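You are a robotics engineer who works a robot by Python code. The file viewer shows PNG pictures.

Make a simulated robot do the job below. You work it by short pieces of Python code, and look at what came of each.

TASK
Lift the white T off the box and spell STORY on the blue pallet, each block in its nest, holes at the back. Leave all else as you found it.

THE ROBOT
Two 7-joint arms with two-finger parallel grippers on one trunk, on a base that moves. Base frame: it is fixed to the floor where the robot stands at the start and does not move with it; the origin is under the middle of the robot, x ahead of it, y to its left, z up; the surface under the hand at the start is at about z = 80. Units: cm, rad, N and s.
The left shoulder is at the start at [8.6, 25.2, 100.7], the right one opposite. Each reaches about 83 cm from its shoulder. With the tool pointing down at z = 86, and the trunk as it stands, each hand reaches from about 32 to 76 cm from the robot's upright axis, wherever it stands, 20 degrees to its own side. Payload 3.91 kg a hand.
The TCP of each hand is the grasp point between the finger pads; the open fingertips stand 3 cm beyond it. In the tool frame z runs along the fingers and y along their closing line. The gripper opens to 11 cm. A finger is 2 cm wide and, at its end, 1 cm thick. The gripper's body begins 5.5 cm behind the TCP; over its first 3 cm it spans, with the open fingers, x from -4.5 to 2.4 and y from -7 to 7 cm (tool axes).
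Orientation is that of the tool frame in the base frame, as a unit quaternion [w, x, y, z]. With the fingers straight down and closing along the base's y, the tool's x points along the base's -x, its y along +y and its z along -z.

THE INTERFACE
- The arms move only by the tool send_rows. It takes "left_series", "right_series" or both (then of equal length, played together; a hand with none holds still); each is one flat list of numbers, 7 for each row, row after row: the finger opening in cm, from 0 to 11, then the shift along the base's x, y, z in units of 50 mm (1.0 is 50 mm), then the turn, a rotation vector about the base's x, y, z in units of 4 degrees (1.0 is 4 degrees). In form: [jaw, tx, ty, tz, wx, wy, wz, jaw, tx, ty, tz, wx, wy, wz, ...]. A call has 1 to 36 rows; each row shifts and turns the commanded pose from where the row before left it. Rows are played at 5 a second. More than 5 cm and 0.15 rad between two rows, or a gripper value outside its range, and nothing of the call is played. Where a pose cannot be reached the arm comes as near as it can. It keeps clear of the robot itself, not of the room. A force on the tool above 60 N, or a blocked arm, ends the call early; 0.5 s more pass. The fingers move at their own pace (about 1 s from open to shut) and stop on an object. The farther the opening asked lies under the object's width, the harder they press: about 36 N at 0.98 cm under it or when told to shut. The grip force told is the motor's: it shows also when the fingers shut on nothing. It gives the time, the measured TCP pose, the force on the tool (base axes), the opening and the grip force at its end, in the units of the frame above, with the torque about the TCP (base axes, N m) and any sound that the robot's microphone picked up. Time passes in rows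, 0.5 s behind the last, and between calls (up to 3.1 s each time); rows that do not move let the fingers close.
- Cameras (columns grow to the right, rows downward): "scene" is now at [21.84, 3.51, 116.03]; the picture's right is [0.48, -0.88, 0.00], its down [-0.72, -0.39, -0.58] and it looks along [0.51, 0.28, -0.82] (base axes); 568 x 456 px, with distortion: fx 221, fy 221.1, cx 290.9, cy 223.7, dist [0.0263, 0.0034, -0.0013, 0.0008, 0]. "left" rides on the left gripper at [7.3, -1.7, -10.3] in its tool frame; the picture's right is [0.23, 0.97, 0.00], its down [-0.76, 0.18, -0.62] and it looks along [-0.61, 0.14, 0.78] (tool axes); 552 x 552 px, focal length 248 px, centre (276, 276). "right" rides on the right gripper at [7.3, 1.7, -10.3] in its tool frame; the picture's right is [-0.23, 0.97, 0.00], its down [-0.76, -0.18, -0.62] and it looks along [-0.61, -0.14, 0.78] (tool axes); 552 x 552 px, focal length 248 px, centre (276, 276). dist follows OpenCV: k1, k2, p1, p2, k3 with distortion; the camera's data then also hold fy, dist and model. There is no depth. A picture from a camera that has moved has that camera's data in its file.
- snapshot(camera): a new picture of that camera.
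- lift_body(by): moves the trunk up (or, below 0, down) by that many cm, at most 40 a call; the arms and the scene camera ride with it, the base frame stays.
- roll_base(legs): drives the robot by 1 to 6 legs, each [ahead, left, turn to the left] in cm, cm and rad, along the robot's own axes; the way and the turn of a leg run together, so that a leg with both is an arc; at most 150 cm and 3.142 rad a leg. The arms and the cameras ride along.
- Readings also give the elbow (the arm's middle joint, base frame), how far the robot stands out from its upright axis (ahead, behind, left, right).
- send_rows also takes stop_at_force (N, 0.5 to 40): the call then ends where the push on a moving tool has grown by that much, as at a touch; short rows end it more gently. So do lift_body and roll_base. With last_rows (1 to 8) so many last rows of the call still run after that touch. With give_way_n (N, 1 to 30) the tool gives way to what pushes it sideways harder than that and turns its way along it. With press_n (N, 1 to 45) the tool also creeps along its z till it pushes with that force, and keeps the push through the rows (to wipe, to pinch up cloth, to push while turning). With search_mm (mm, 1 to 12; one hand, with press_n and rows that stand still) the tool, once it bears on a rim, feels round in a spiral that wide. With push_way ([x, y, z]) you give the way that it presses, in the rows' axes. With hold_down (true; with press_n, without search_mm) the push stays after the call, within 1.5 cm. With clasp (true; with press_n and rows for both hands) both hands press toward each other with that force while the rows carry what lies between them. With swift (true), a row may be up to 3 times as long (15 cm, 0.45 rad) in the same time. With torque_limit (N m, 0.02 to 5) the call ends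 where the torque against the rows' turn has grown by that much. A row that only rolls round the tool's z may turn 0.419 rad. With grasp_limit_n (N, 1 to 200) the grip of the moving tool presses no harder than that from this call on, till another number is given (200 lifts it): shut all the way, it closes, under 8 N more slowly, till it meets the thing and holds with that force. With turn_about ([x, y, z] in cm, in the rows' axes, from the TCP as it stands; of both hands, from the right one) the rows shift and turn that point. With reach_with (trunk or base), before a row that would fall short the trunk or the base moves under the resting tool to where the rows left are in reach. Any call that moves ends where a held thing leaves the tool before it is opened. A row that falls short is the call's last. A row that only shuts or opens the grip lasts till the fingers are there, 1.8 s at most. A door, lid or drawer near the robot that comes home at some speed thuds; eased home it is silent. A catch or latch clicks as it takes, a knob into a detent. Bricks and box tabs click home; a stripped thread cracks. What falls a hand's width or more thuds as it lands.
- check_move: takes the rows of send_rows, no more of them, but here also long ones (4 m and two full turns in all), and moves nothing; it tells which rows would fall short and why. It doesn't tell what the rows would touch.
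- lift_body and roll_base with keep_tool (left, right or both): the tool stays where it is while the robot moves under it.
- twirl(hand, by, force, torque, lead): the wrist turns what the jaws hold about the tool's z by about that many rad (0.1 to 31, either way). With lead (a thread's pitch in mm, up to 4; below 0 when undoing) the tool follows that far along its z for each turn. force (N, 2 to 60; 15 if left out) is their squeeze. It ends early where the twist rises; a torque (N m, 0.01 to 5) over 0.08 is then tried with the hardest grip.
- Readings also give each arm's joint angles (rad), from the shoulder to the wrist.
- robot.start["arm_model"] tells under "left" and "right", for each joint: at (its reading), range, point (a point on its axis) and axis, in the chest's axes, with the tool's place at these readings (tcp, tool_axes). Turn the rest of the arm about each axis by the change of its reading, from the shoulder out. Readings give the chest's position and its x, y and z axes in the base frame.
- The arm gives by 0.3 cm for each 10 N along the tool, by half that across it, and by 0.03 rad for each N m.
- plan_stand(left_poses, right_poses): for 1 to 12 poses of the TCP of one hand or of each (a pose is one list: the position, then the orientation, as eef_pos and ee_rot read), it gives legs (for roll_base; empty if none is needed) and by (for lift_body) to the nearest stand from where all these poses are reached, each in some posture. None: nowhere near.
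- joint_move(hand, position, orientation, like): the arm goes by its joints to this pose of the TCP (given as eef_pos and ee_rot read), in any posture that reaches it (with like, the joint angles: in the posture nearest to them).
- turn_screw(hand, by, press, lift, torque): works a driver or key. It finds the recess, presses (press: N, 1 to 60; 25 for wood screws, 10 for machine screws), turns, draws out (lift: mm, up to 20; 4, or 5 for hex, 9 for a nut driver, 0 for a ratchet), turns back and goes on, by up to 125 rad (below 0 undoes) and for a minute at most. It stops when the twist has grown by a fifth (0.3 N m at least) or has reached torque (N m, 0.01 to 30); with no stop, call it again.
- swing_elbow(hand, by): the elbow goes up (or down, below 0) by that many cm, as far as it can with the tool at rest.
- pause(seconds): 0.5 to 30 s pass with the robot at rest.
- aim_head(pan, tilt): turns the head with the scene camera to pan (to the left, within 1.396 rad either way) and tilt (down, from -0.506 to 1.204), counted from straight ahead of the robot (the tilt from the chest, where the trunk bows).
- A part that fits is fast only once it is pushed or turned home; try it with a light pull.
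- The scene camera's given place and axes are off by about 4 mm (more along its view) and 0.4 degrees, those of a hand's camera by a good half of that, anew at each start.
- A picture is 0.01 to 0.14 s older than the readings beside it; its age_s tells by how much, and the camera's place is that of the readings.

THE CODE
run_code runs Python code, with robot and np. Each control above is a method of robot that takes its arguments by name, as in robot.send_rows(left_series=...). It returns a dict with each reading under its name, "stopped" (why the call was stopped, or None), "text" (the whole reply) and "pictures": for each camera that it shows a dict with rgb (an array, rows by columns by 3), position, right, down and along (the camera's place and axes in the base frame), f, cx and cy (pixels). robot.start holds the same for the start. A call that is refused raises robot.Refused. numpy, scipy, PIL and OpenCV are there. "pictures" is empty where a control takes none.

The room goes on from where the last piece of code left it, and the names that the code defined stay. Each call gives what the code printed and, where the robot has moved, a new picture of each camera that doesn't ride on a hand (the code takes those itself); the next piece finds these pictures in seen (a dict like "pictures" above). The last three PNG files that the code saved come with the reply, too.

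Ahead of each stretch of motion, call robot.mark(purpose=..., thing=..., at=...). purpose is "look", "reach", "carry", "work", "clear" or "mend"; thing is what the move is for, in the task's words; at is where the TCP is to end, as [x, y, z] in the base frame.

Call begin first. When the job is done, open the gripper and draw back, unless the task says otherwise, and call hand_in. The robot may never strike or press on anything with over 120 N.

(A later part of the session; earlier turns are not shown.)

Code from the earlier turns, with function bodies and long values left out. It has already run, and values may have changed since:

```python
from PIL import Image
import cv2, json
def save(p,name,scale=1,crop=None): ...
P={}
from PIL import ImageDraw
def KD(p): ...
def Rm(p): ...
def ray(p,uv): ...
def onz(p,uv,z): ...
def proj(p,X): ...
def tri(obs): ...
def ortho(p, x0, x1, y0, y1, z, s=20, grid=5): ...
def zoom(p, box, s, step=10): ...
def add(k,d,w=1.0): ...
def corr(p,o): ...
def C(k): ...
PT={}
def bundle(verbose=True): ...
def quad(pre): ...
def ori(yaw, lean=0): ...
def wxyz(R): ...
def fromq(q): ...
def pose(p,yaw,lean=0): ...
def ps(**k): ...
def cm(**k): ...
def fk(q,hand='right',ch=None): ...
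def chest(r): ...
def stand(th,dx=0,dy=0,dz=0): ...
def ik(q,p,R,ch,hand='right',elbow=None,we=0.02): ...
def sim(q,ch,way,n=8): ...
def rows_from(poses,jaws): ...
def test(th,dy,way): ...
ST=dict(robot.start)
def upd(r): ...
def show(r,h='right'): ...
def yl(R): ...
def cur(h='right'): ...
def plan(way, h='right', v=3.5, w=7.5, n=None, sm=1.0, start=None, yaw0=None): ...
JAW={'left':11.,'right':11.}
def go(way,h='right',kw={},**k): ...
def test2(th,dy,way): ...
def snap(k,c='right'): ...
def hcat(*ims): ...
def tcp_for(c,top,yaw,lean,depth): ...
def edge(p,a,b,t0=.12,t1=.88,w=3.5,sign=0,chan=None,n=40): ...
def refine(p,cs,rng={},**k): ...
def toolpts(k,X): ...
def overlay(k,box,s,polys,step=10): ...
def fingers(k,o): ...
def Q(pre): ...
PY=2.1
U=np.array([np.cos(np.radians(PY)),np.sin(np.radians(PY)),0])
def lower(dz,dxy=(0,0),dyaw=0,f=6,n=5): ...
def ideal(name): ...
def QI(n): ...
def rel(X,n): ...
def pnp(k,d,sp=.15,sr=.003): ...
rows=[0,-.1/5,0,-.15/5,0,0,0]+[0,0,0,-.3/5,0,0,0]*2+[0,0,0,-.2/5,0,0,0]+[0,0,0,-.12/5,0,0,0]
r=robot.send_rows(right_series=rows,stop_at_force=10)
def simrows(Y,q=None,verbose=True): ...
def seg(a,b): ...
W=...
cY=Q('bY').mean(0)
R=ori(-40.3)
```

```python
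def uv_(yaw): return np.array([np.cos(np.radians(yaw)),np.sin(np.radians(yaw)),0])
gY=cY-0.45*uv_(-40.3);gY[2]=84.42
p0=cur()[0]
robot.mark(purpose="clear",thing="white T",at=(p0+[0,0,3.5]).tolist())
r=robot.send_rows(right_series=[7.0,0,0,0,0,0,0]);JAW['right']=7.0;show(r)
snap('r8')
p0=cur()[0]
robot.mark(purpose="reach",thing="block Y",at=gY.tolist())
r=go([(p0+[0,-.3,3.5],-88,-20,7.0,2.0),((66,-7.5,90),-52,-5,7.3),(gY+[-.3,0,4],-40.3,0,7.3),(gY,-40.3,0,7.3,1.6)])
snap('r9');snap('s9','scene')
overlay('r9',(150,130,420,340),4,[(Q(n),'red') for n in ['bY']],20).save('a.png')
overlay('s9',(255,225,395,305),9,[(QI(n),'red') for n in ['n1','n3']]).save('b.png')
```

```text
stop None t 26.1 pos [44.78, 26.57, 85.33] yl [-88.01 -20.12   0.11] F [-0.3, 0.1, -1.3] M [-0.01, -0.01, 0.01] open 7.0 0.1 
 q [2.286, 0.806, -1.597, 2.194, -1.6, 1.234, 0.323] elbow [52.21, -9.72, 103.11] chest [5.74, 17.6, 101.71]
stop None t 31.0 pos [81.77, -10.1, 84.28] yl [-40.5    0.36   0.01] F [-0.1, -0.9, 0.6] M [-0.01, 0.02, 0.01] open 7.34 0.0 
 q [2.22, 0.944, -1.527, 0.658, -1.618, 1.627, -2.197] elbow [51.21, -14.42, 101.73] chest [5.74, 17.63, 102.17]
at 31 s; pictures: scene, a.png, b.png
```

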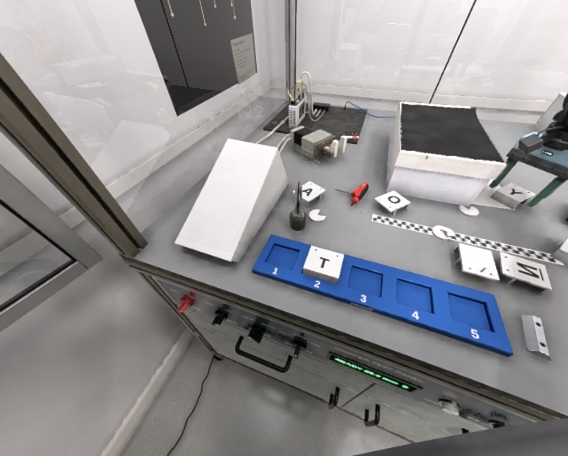

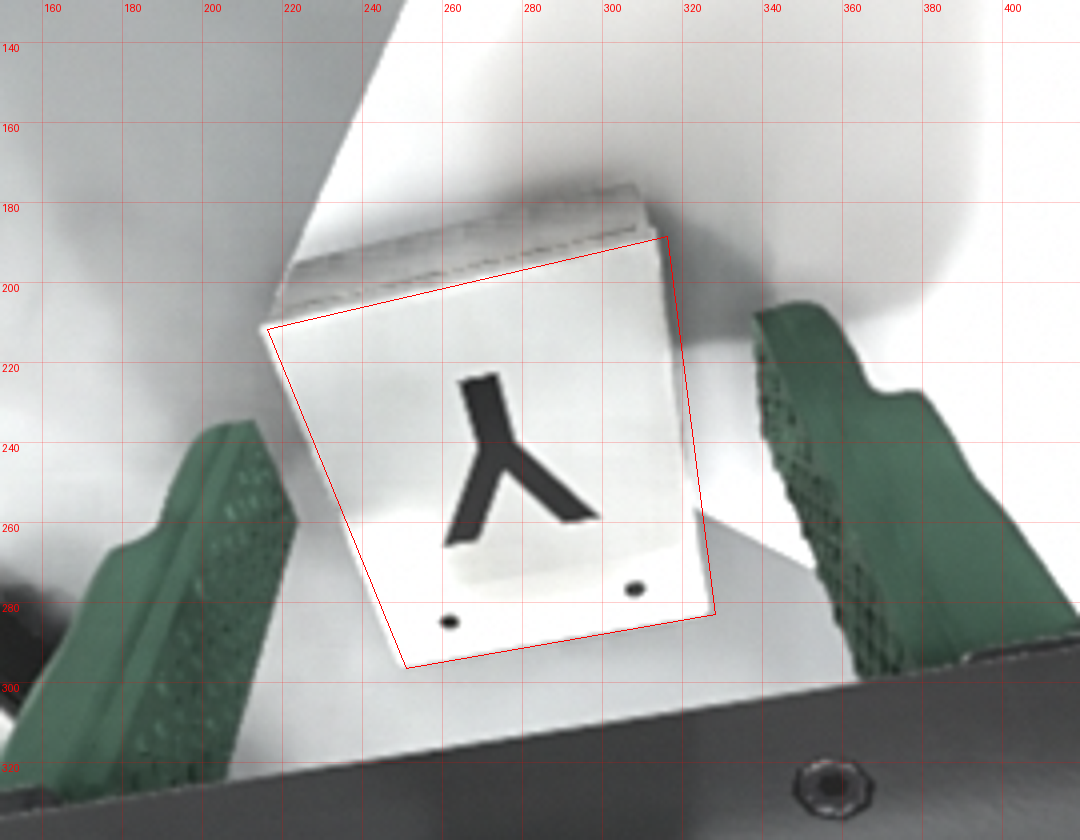

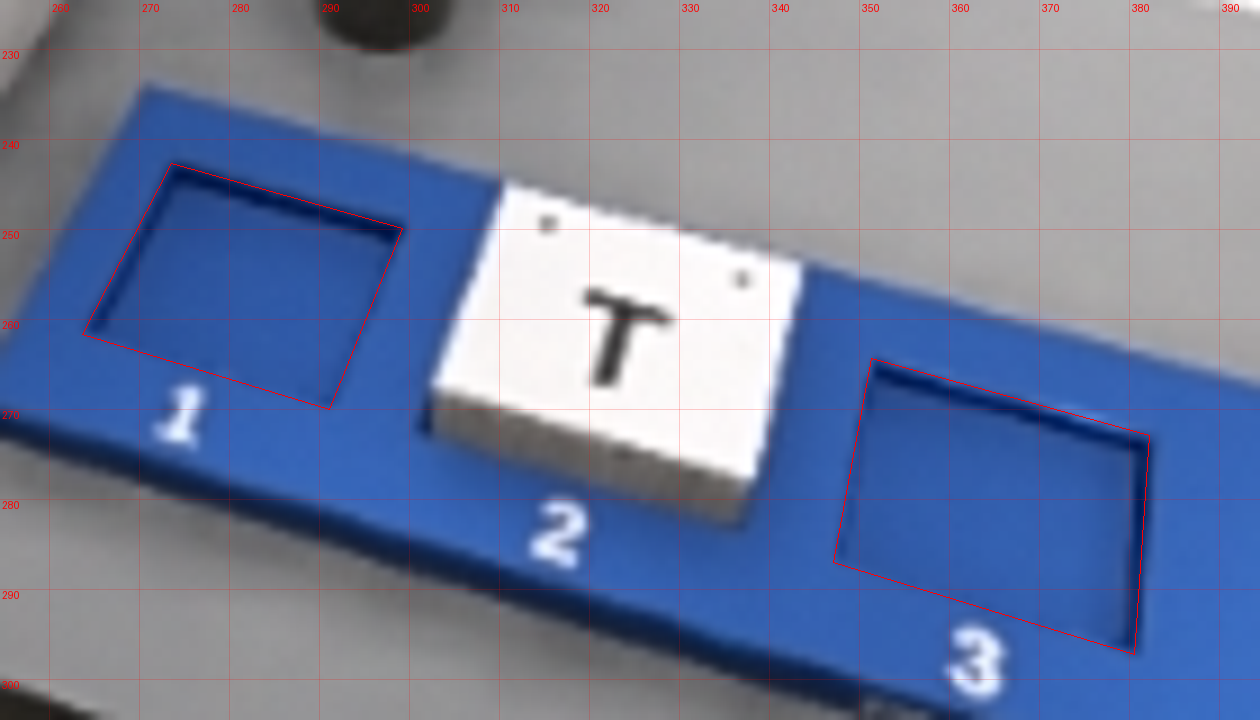

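```python
robot.mark(purpose="reach",thing="block Y",at=cur()[0].tolist())
r=robot.send_rows(right_series=[0,0,0,0,0,0,0],grasp_limit_n=20);JAW['right']=0;show(r)
snap('r10');zpick=cur()[0][2]
assert 4.9<r['right_opening']<5.6
c5=QI('n5').mean(0)
gp=c5+(-2.33+3.2-0.55)*U;gp[2]=zpick+0.63
p0=cur()[0]
robot.mark(purpose="carry",thing="block Y",at=gp.tolist())
r=go([(p0+[-.3,0,3],-40.3,0,0,1.8),((69,-9,88.5),-27,0,0)])
r=robot.roll_base(legs=[[-6.06,3.5,0]]);show(r);print(r['robot x, y, heading'],r['left_elbow'])
way=[(gp+[1.5,-.8,3.3],PY,0,0),(gp+[0,0,1.4],PY,0,0,1.5)]
simrows(plan(way)[1])
r=go(way)
snap('r11');snap('s10','scene')
overlay('r11',(150,100,480,340),4,[(QI(n),'red') for n in ['n4','n5']],20).save('a.png')
overlay('s10',(390,230,540,365),8,[(QI(n),'red') for n in ['n4','n5']]).save('b.png')
```

```text
stop None t 32.4 pos [81.77, -10.12, 84.26] yl [-40.71   0.25  -0.03] F [-0.4, -0.1, 1.1] M [-0.04, -0.01, -0.02] open 5.18 21.1 
 q [2.22, 0.944, -1.527, 0.658, -1.618, 1.627, -2.197] elbow [51.44, -14.49, 101.93] chest [5.74, 17.63, 102.17]
stop None t 34.5 pos [69.16, -9.1, 88.5] yl [-26.82   0.28   0.3 ] F [-0.9, -0.2, 0.4] M [-0.02, -0.02, 0.02] open 5.18 20.9 
 q [2.34, 1.365, -1.546, 1.541, -1.548, 1.74, -1.972] elbow [44.37, -26.3, 102.19] chest [5.61, 17.6, 101.92]
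stop None t 36.0 pos [62.02, -9.13, 88.63] yl [-26.82  -0.08   0.33] F [0.2, 0.6, -0.3] M [0.01, 0.03, 0.0] open 5.18 20.7 
 q [2.339, 1.365, -1.545, 1.536, -1.543, 1.742, -1.976] elbow [36.83, -26.34, 102.38] chest [-1.41, 17.59, 101.9]
[-7.45, 14.04, 0.523] [-24.94, 67.78, 114.92]
err 0.00 q [ 2.31  1.35 -1.55  2.21 -1.47  1.67 -1.79] elbow [ 37.16 -26.03 102.02] post dist 11.9
stop None t 38.0 pos [45.71, 3.49, 86.38] yl [1.83 0.12 0.23] F [-1.0, 0.7, 0.5] M [-0.01, 0.0, 0.0] open 5.18 21.3 
 q [2.306, 1.358, -1.538, 2.213, -1.464, 1.669, -1.789] elbow [36.99, -26.16, 101.97] chest [-1.33, 17.69, 101.79]
at 38 s; pictures: scene, a.png, b.png
```

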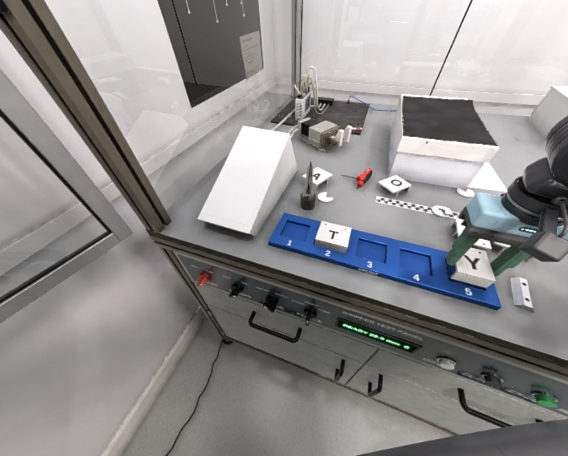

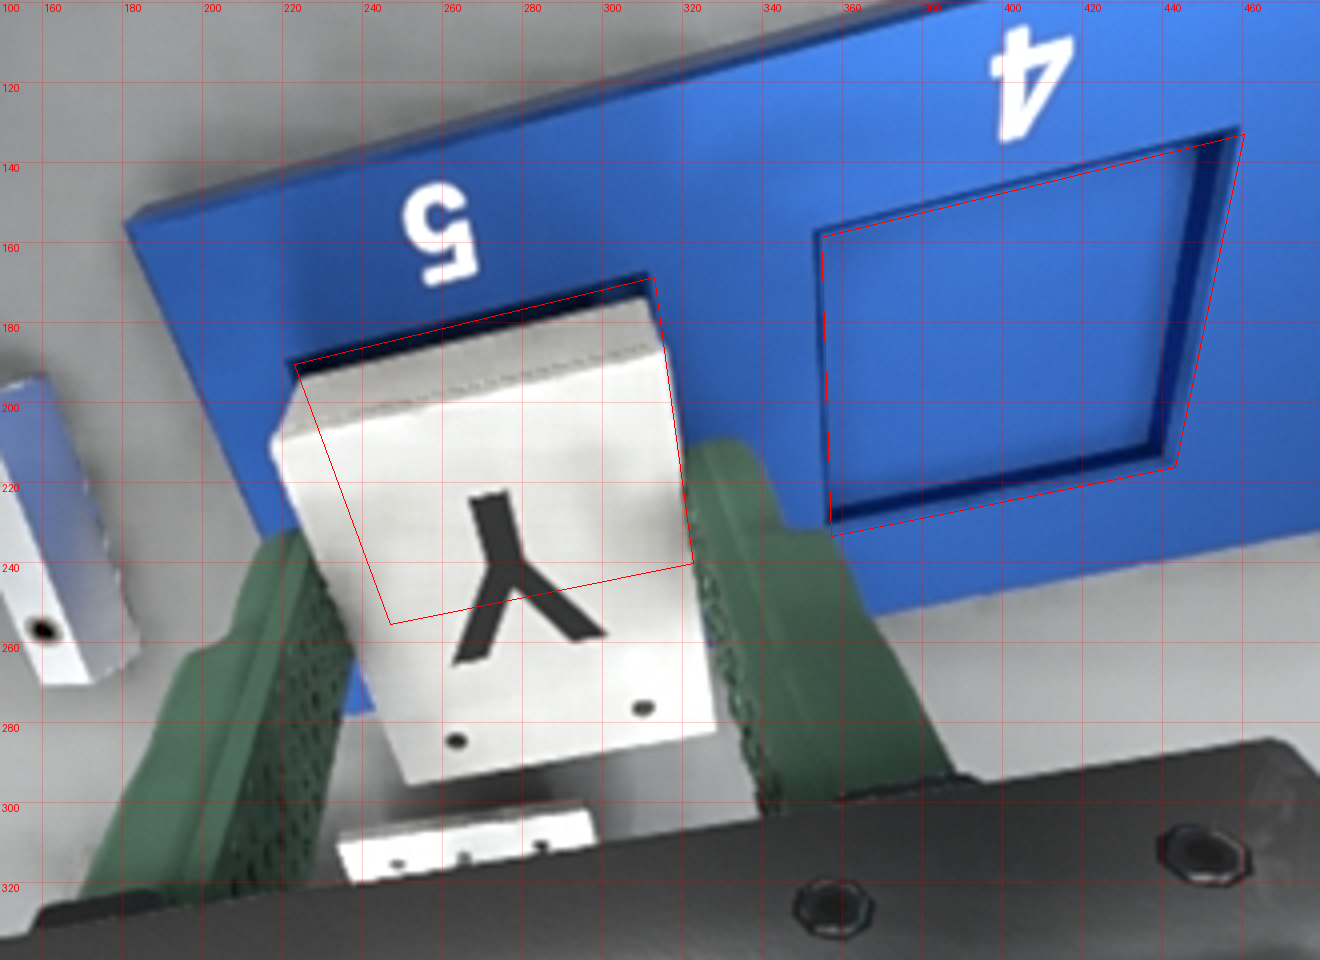

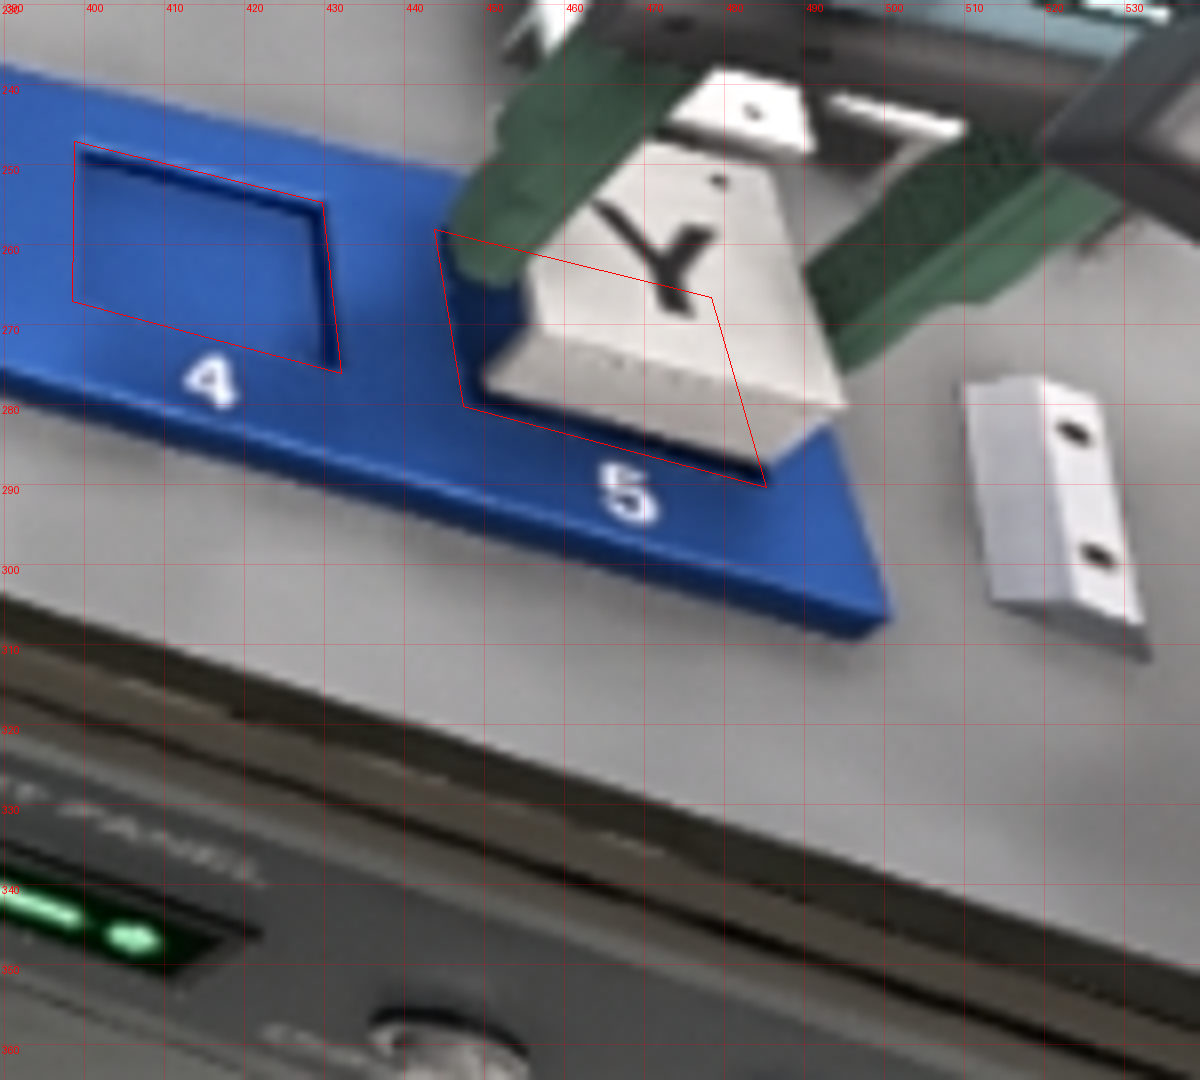

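```python
def crops(k,pts,h=12,s=14):
    ims=[zoom(P[k],(int(u)-h,int(v)-h,int(u)+h,int(v)+h),s,5) for u,v in pts]
    rows=[hcat(*ims[i:i+4]) for i in range(0,len(ims),4)]
    c=Image.new('RGB',(rows[0].width,sum(r.height for r in rows)));y=0
    for r_ in rows: c.paste(r_,(0,y));y+=r_.height
    return c
crops('r11',[(353,157),(458,131),(442,215),(356,231),(222,199),(312,177),(251,295),(328,282)],14,13).save('a.png')
```

```text
at 38 s; pictures: a.png
```

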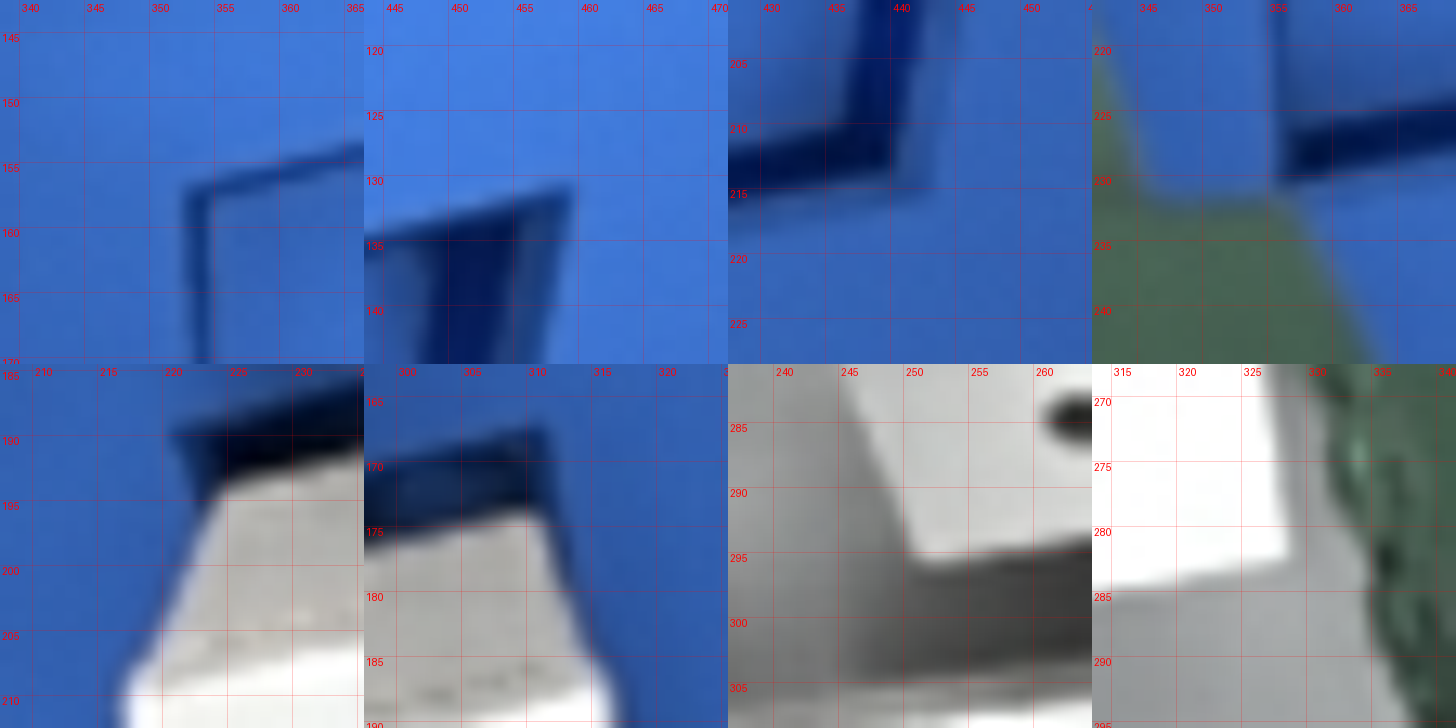

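```python
cc=pnp('r11',dict(n4FR=(352.6,156.7),n4FL=(459.6,130.5),n4BL=(443,215.5),n5FR=(220.7,189.6),n5FL=(311.5,167)))
top=np.array([(316.2,186.8),(328.7,282.3),(251.2,296.2),(217,210.3)]);bot=np.array([(311,173.6),(224.3,194)])
print('cam',rel(cc['position'],'n5'))
for z in [84.5,84.65,84.8]:
    print(z,rel(onz(cc,top,z),'n5')[:,:2].ravel(),rel(onz(cc,bot,z-2.2),'n5')[:,:2].ravel())
for a,b in [(bot[0],(449.7,277.7)),(bot[1],(485.2,287.3)),(top[3],(495.5,280.5)),(top[0],(456.5,270.5))]:
    X,e=tri([(cc,a),(C('s10'),b)]);print(rel(X,'n5'),e)
# rib span from blocks seen side-on
X=onz(C('s2'),[(280.5,239.5),(302,239)],80.36);print(np.linalg.norm(X[1]-X[0]))
```

```text
pnp [0.15 0.06 0.11] [-0.04  0.09 -0.08] res [ 0.6  0.2  0.1  0.2 -0.3 -0.5 -0.2 -0.2 -0.3  0.2]
cam [[-7.05  1.73 96.76]]
84.5 [-2.39  2.7   3.98  2.68  4.   -2.59 -2.37 -2.52] [-2.36  2.69 -2.39 -2.47]
84.65 [-2.45  2.69  3.85  2.67  3.87 -2.54 -2.43 -2.47] [-2.41  2.68 -2.44 -2.43]
84.8 [-2.51  2.68  3.71  2.66  3.73 -2.49 -2.49 -2.41] [-2.46  2.67 -2.49 -2.39]
[[-2.33  2.7  82.23]] [array([0.2, 0.2]), array([0.1, 0.1])]
[[-2.36 -2.49 82.23]] [array([0.2, 0.1]), array([0.1, 0.1])]
[[-2.47 -2.47 84.7 ]] [array([-0.6, -0.3]), array([-0.2, -0.2])]
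[[-2.35  2.73 84.51]] [array([0.7, 0.7]), array([0.2, 0.3])]
4.663431001113502
at 38 s; pictures: none, as the robot has not moved
```

```python
robot.mark(purpose="carry",thing="block Y",at=[45.77,3.39,84.95])
r=lower(1.6,(0.065,-0.10),0.1,f=10)
snap('r12');snap('s11','scene')
overlay('r12',(150,100,480,340),4,[(QI(n),'red') for n in ['n4']],20).save('a.png')
overlay('s11',(390,230,540,365),8,[(QI(n),'red') for n in ['n4']]).save('b.png')
```

```text
stop stopped in row 4 (right hand): the force on the tool changed by as much as was asked; the commanded pose now lies on the row's line, as far along as the tool got t 39.2 pos [45.94, 3.39, 85.79] yl [ 1.83  0.11 -0.  ] F [0.2, -0.1, -0.8] M [0.05, 0.0, -0.01] open 5.18 20.7 
 q [2.288, 1.356, -1.538, 2.211, -1.478, 1.662, -1.789] elbow [37.05, -26.02, 101.73] chest [-1.34, 17.69, 101.79]
at 39 s; pictures: scene, a.png, b.png
```

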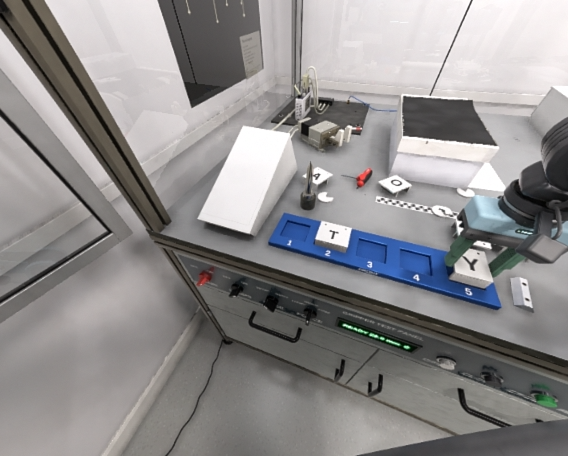

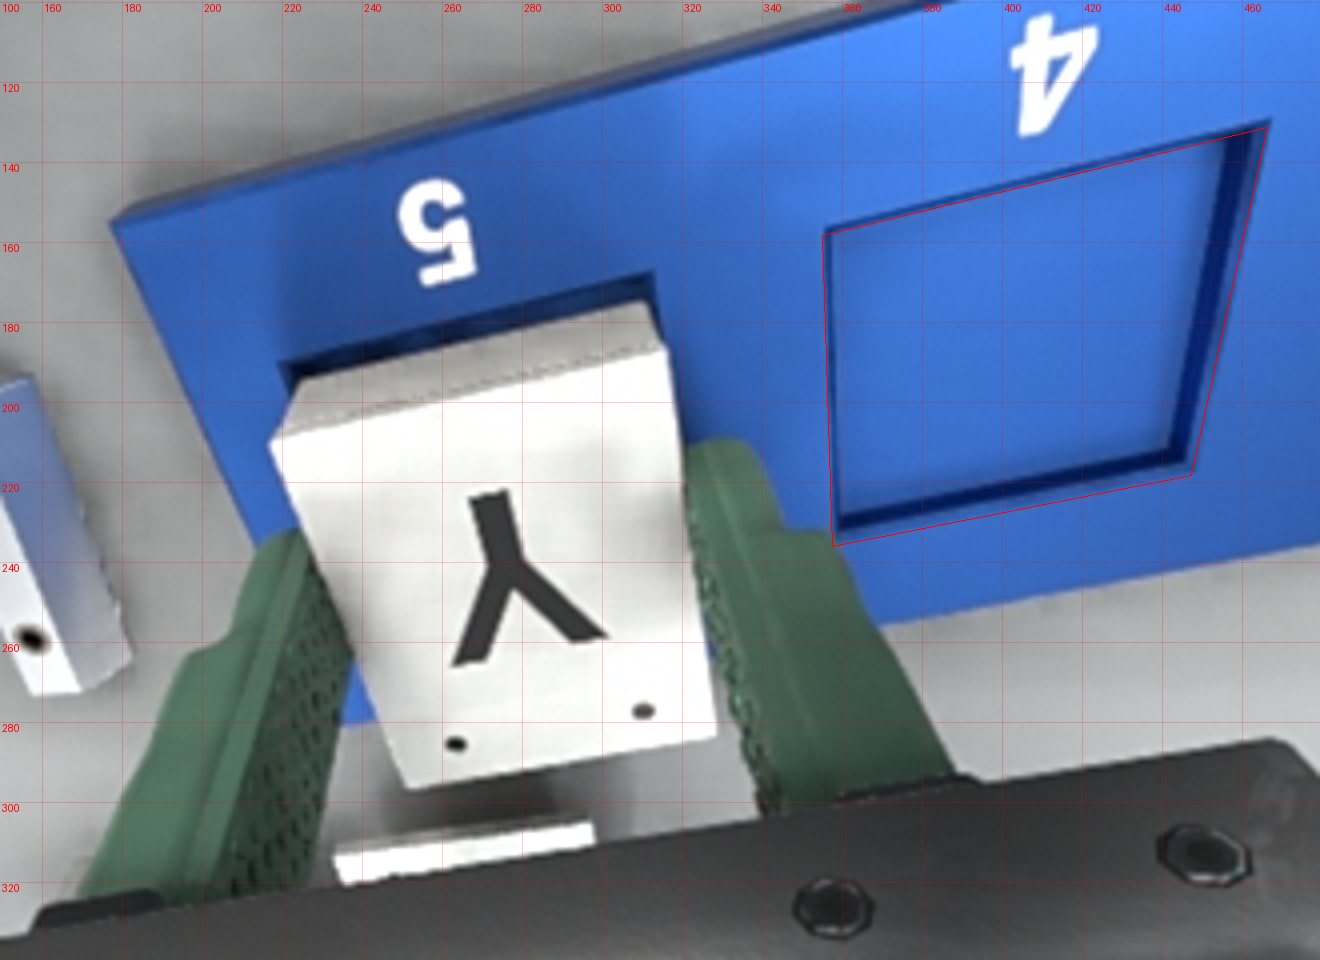

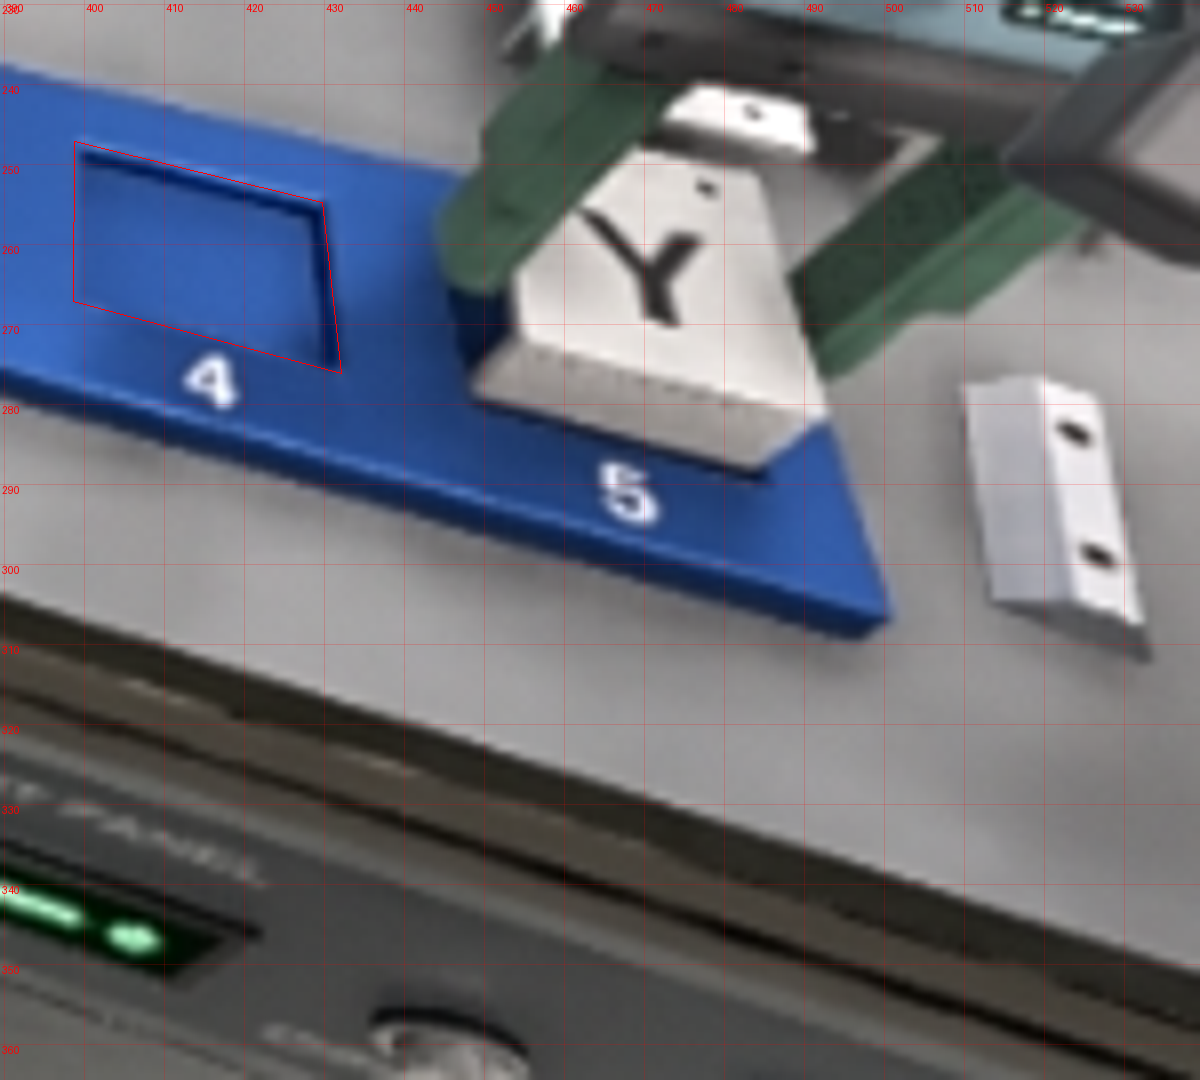

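```python
crops('r12',[(355,157),(466,130),(447,217),(358,232),(222,199),(312,177),(251,295),(328,282)],14,13).save('a.png')
def track(k0,k1,pts,h=7,s=9,guess=None):
    out=[]
    g0=P[k0]['rgb'].astype(np.float32);g1=P[k1]['rgb'].astype(np.float32)
    for i,p in enumerate(np.array(pts,float)):
        q=p if guess is None else np.array(guess[i],float)
        up=lambda g,c,r: cv2.warpAffine(g,np.array([[.125,0,c[0]-r],[0,.125,c[1]-r]]),(16*r+1,16*r+1),flags=cv2.INTER_CUBIC|cv2.WARP_INVERSE_MAP)
        m=cv2.matchTemplate(up(g1,q,h+s),up(g0,p,h),cv2.TM_CCOEFF_NORMED)
        _,_,_,l=cv2.minMaxLoc(m);out.append(q+np.array(l)/8-s)
    return np.array(out)
t=track('r11','r12',[(352.6,156.7),(459.6,130.5),(443,215.5)]);print(t)
top2=track('r11','r12',top,4,3);bot2=track('r11','r12',bot,3,3);print(top2-top,bot2-bot)
cc=pnp('r12',dict(n4FR=t[0],n4FL=t[1],n4BL=t[2],n5FR=(218.8,190),n5FL=(312.6,166.8)))
print('cam',rel(cc['position'],'n5'))
for z in [83.85,84.0]:
    print(z,rel(onz(cc,top2,z),'n5')[:,:2].ravel(),rel(onz(cc,bot2,z-2.2),'n5')[:,:2].ravel())
```

```text
[[355.48 156.2 ]
 [467.23 128.75]
 [448.5  216.88]]
[[ 0.   -0.12]
 [ 0.38  1.  ]
 [ 0.    1.  ]
 [ 0.12  0.  ]] [[ 0.25  0.75]
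 [-0.12  0.5 ]]
pnp [-0.03  0.12 -0.01] [-0.02  0.1  -0.01] res [ 0.5  0.1  0.1  0.2 -0.2 -0.4 -0.2 -0.1 -0.3  0.2]
cam [[-6.91  1.78 96.23]]
83.85 [-2.2   2.7   4.35  2.69  4.38 -2.7  -2.17 -2.58] [-2.12  2.68 -2.17 -2.56]
84.0 [-2.26  2.69  4.21  2.68  4.24 -2.64 -2.23 -2.53] [-2.17  2.67 -2.22 -2.52]
at 39 s; pictures: a.png
```

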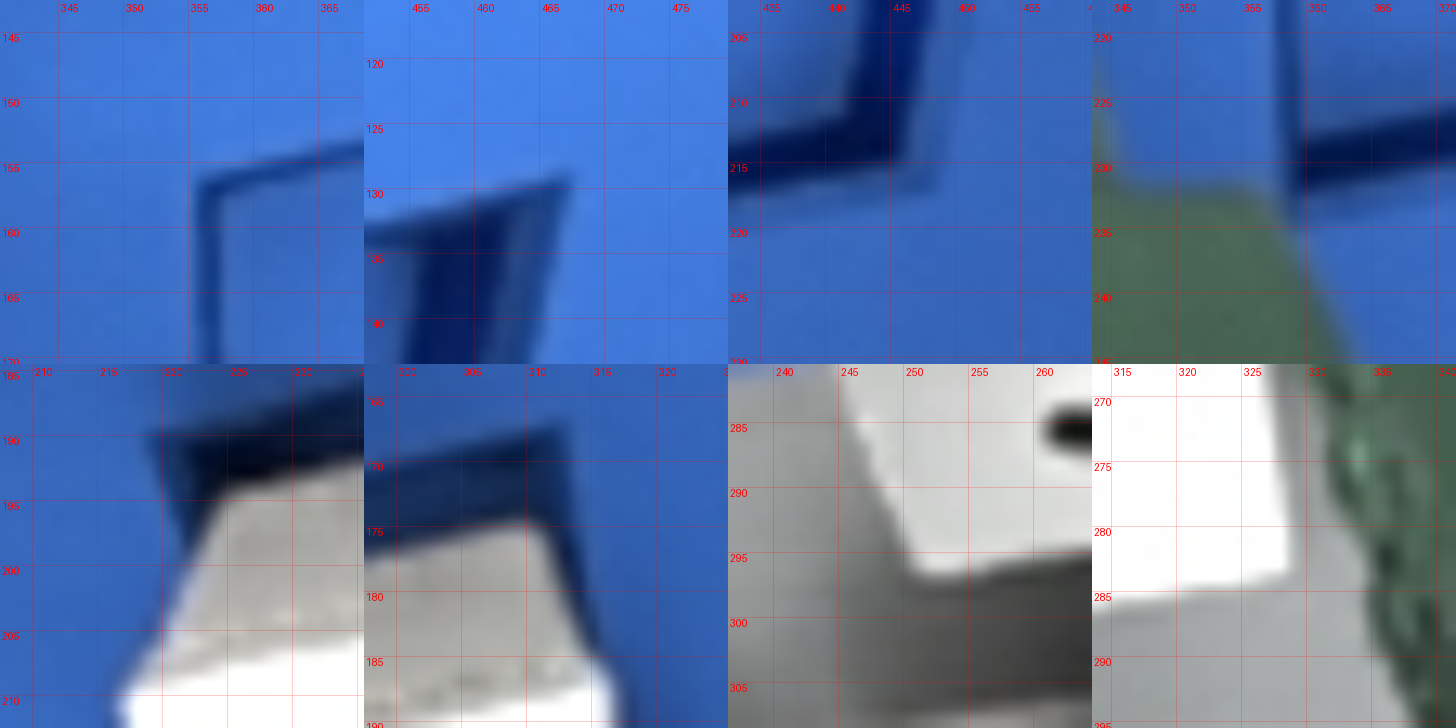

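```python
robot.mark(purpose="carry",thing="block Y",at=[45.77,3.34,84.95])
rows=[0,-.17/5,-.06/5,-.08/5,0,0,0]+[0,0,0,-.3/5,0,0,0]*2+[0,0,0,-.22/5,0,0,0]+[0,0,0,-.15/5,0,0,0]
r=robot.send_rows(right_series=rows,stop_at_force=10);show(r)
snap('r13');snap('s12','scene')
overlay('r13',(150,100,490,340),4,[(QI(n),'red') for n in ['n4']],20).save('a.png')
overlay('s12',(390,230,540,365),8,[(QI(n),'red') for n in ['n4']]).save('b.png')
```

```text
stop stopped in row 4 (right hand): the force on the tool changed by as much as was asked; the commanded pose now lies on the row's line, as far along as the tool got t 40.6 pos [45.73, 3.38, 85.73] yl [2.18 0.58 0.33] F [-0.3, -0.2, 0.7] M [0.01, -0.03, 0.01] open 5.18 20.6 
 q [2.281, 1.365, -1.531, 2.222, -1.484, 1.656, -1.798] elbow [36.79, -26.29, 101.86] chest [-1.33, 17.69, 101.79]
at 41 s; pictures: scene, a.png, b.png
```

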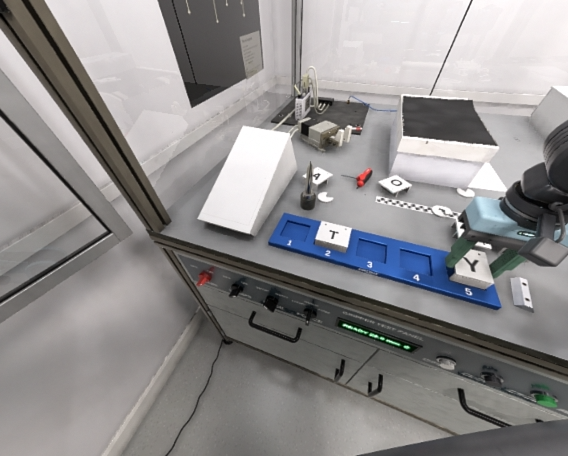

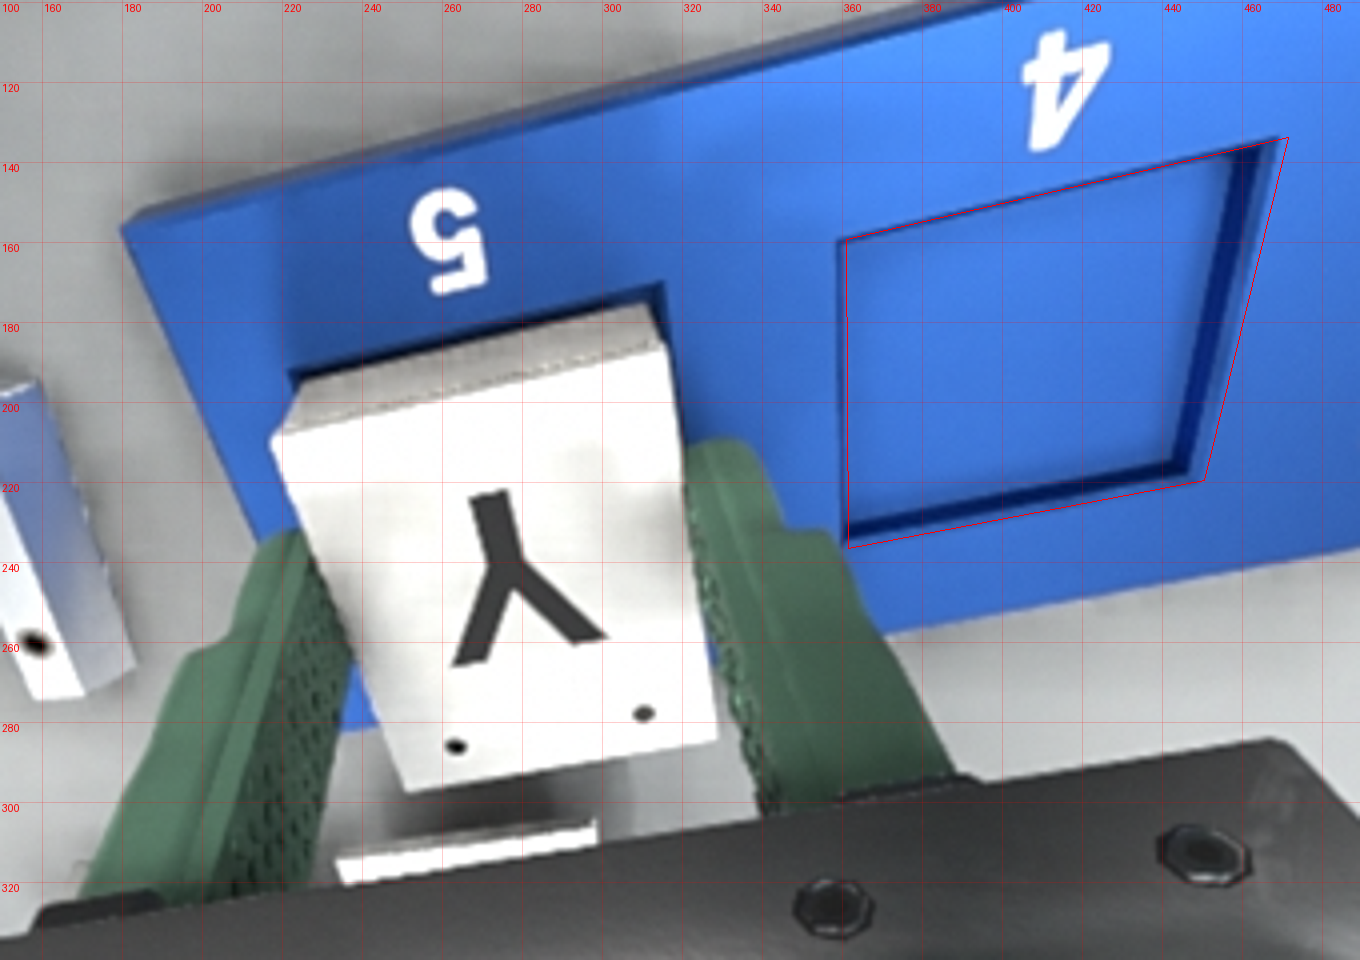

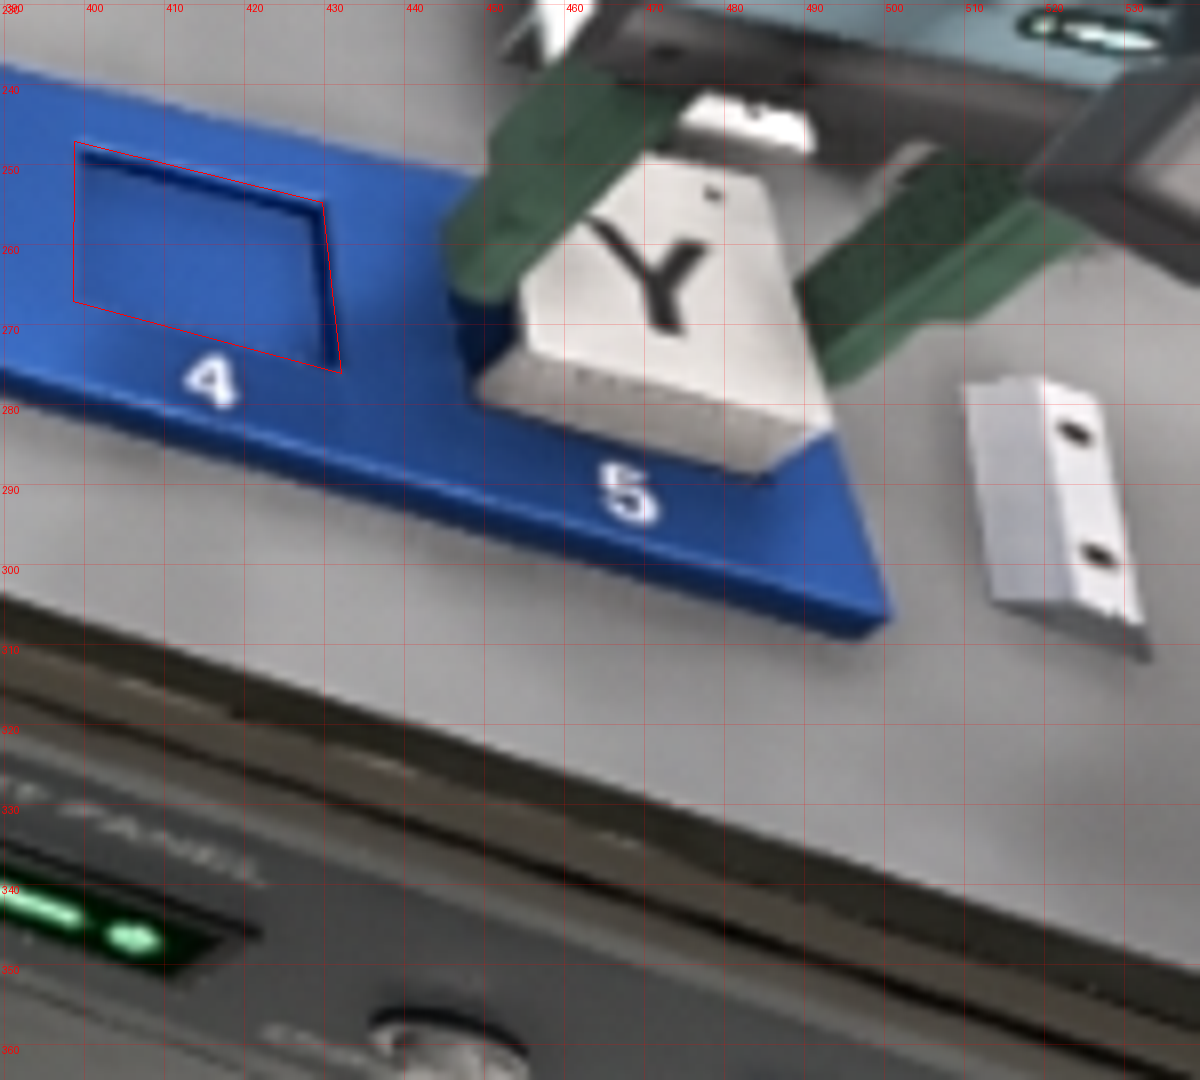

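```python
t3=track('r12','r13',list(t)+[(218.8,190),(312.6,166.8)],4,6);print(t3)
top3=track('r11','r13',top,4,3);bot3=track('r11','r13',bot,3,3);print(top3-top,bot3-bot)
crops('r13',[(358,160),(468,133),(449,220),(360,235),(222,199),(312,177),(251,295),(328,282)],14,13).save('a.png')
cc=pnp('r13',dict(n4FR=t3[0],n4FL=t3[1],n4BL=t3[2],n5FR=(221,192.2),n5FL=(315.6,169.5)))
print('cam',rel(cc['position'],'n5'))
for z in [83.7,83.85,84.0]:
    print(z,rel(onz(cc,top3,z),'n5')[:,:2].ravel(),rel(onz(cc,bot3,z-2.2),'n5')[:,:2].ravel())
def side(k,pre,sd='R',s=60):
    a=PT[pre+'F'+sd];b=PT[pre+'B'+sd];u=(b-a)/np.linalg.norm(b-a)
    us=np.arange(-1,7.5,1/s);zs=np.arange(.7,-3,-1/s)
    UU,ZZ=np.meshgrid(us,zs);X=a+UU.ravel()[:,None]*u+ZZ.ravel()[:,None]*np.array([0,0,1.])
    uv=proj(C(k),X).astype(np.float32)
    im=Image.fromarray(cv2.remap(P[k]['rgb'],uv[:,0].reshape(UU.shape),uv[:,1].reshape(UU.shape),cv2.INTER_CUBIC));d=ImageDraw.Draw(im,'RGBA')
    for x in range(0,8): d.line([((x+1)*s,0),((x+1)*s,im.height)],fill=(255,0,0,110));d.text(((x+1)*s+2,2),str(x),fill='red')
    d.text((2,20),k+pre,fill='red');return im
PT.update(bNFL=PT['bN1'],bNBL=PT['bN2'])
ims=[side('scene','bY'),side('s2','bY'),side('s2','bN','L'),side('scene','bN','L'),side('s4','bN','L'),side('right','bN','L'),side('s2','bS','L'),side('scene','bO','L'),side('s2','bO','L'),side('s3','TT'),side('s4','TT'),side('s4','bY')]
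c=Image.new('RGB',(ims[0].width*3,ims[0].height*4))
for i,m in enumerate(ims): c.paste(m,((i%3)*m.width,(i//3)*m.height))
c.save('b.png')
```

```text
[[358.23 159.2 ]
 [469.1  133.12]
 [449.25 220.  ]
 [220.8  191.62]
 [315.48 169.3 ]]
[[ 0.   -0.12]
 [ 0.5   1.88]
 [-0.25  1.75]
 [ 0.12 -0.62]] [[0.38 1.25]
 [0.5  1.12]]
pnp [0.13 0.   0.02] [-0.08  0.05 -0.12] res [ 0.5  0.2  0.2  0.3 -0.2 -0.5 -0.1 -0.3 -0.5  0.2]
cam [[-7.13  1.52 96.12]]
83.7 [-2.34  2.57  4.36  2.62  4.4  -2.84 -2.3  -2.72] [-2.22  2.57 -2.22 -2.67]
83.85 [-2.39  2.55  4.22  2.61  4.26 -2.79 -2.36 -2.67] [-2.27  2.55 -2.27 -2.63]
84.0 [-2.45  2.54  4.08  2.59  4.12 -2.73 -2.42 -2.61] [-2.32  2.54 -2.32 -2.59]
at 41 s; pictures: a.png, b.png
```

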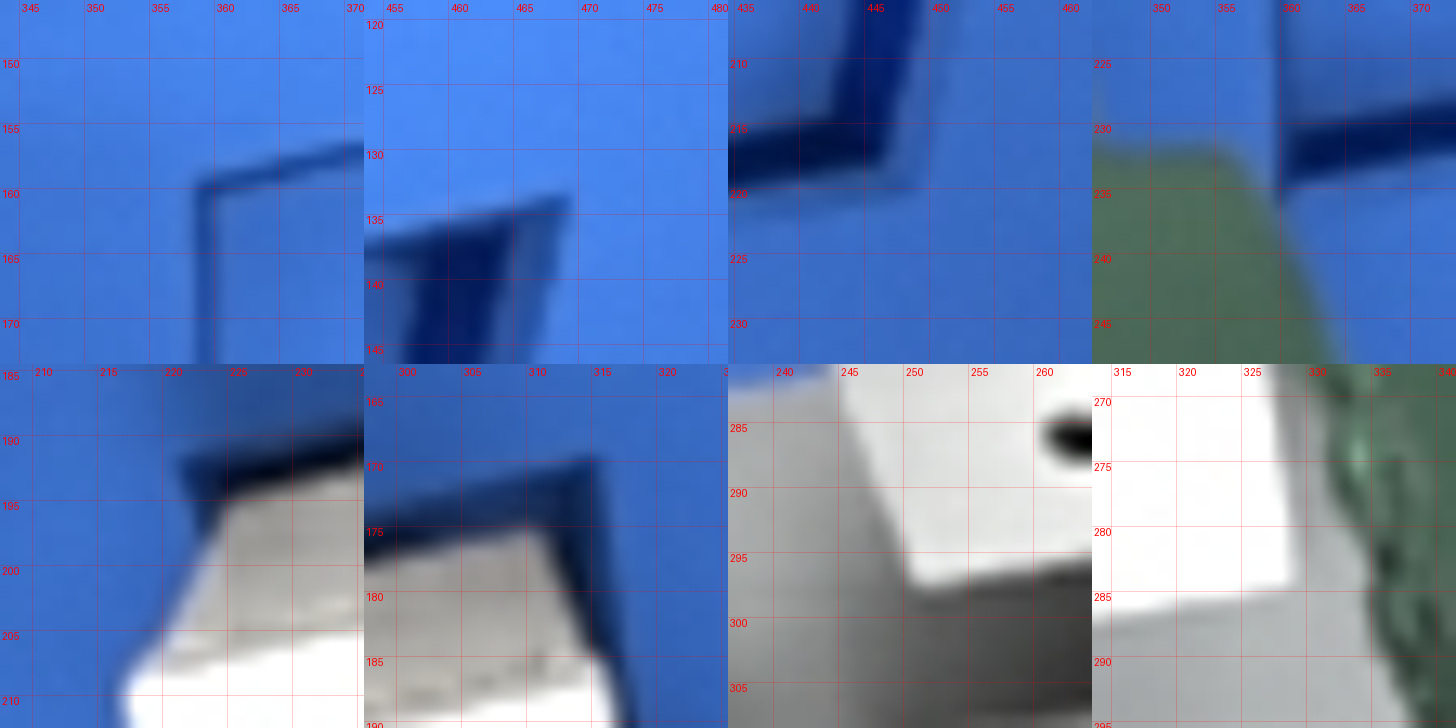

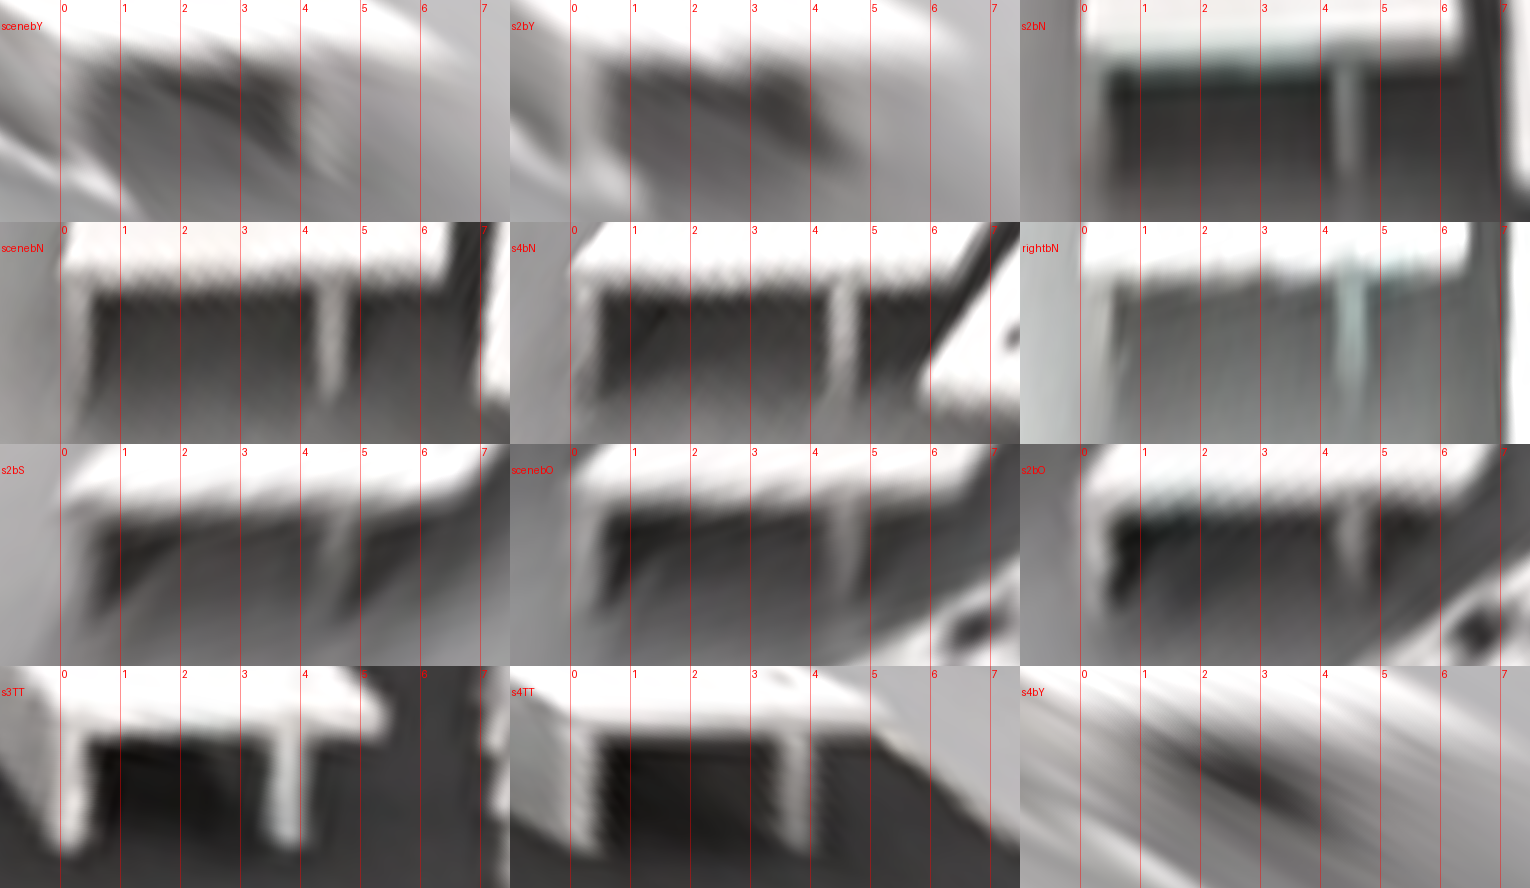

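```python
robot.mark(purpose="carry",thing="block Y",at=[45.73,3.42,84.95])
rows=[0,0,.04/5,-.05/5,0,1.6/4,0]+[0,0,0,-.3/5,0,0,0]*2+[0,0,0,-.22/5,0,0,0]+[0,0,0,-.15/5,0,0,0]
r=robot.send_rows(right_series=rows,stop_at_force=12,grasp_limit_n=32);show(r)
snap('r14');snap('s13','scene')
overlay('r14',(150,100,490,340),4,[(QI(n),'red') for n in ['n4']],20).save('a.png')
overlay('s13',(390,230,540,365),8,[(QI(n),'red') for n in ['n4']]).save('b.png')
```

```text
stop None t 41.8 pos [45.74, 3.34, 85.17] yl [ 2.18 -1.83  0.03] F [0.7, -0.6, 9.3] M [-0.07, 0.22, 0.04] open 5.19 28.2 
 q [2.262, 1.354, -1.536, 2.196, -1.464, 1.656, -1.812] elbow [37.28, -25.98, 101.55] chest [-1.37, 17.7, 101.8]
at 42 s; pictures: scene, a.png, b.png
```

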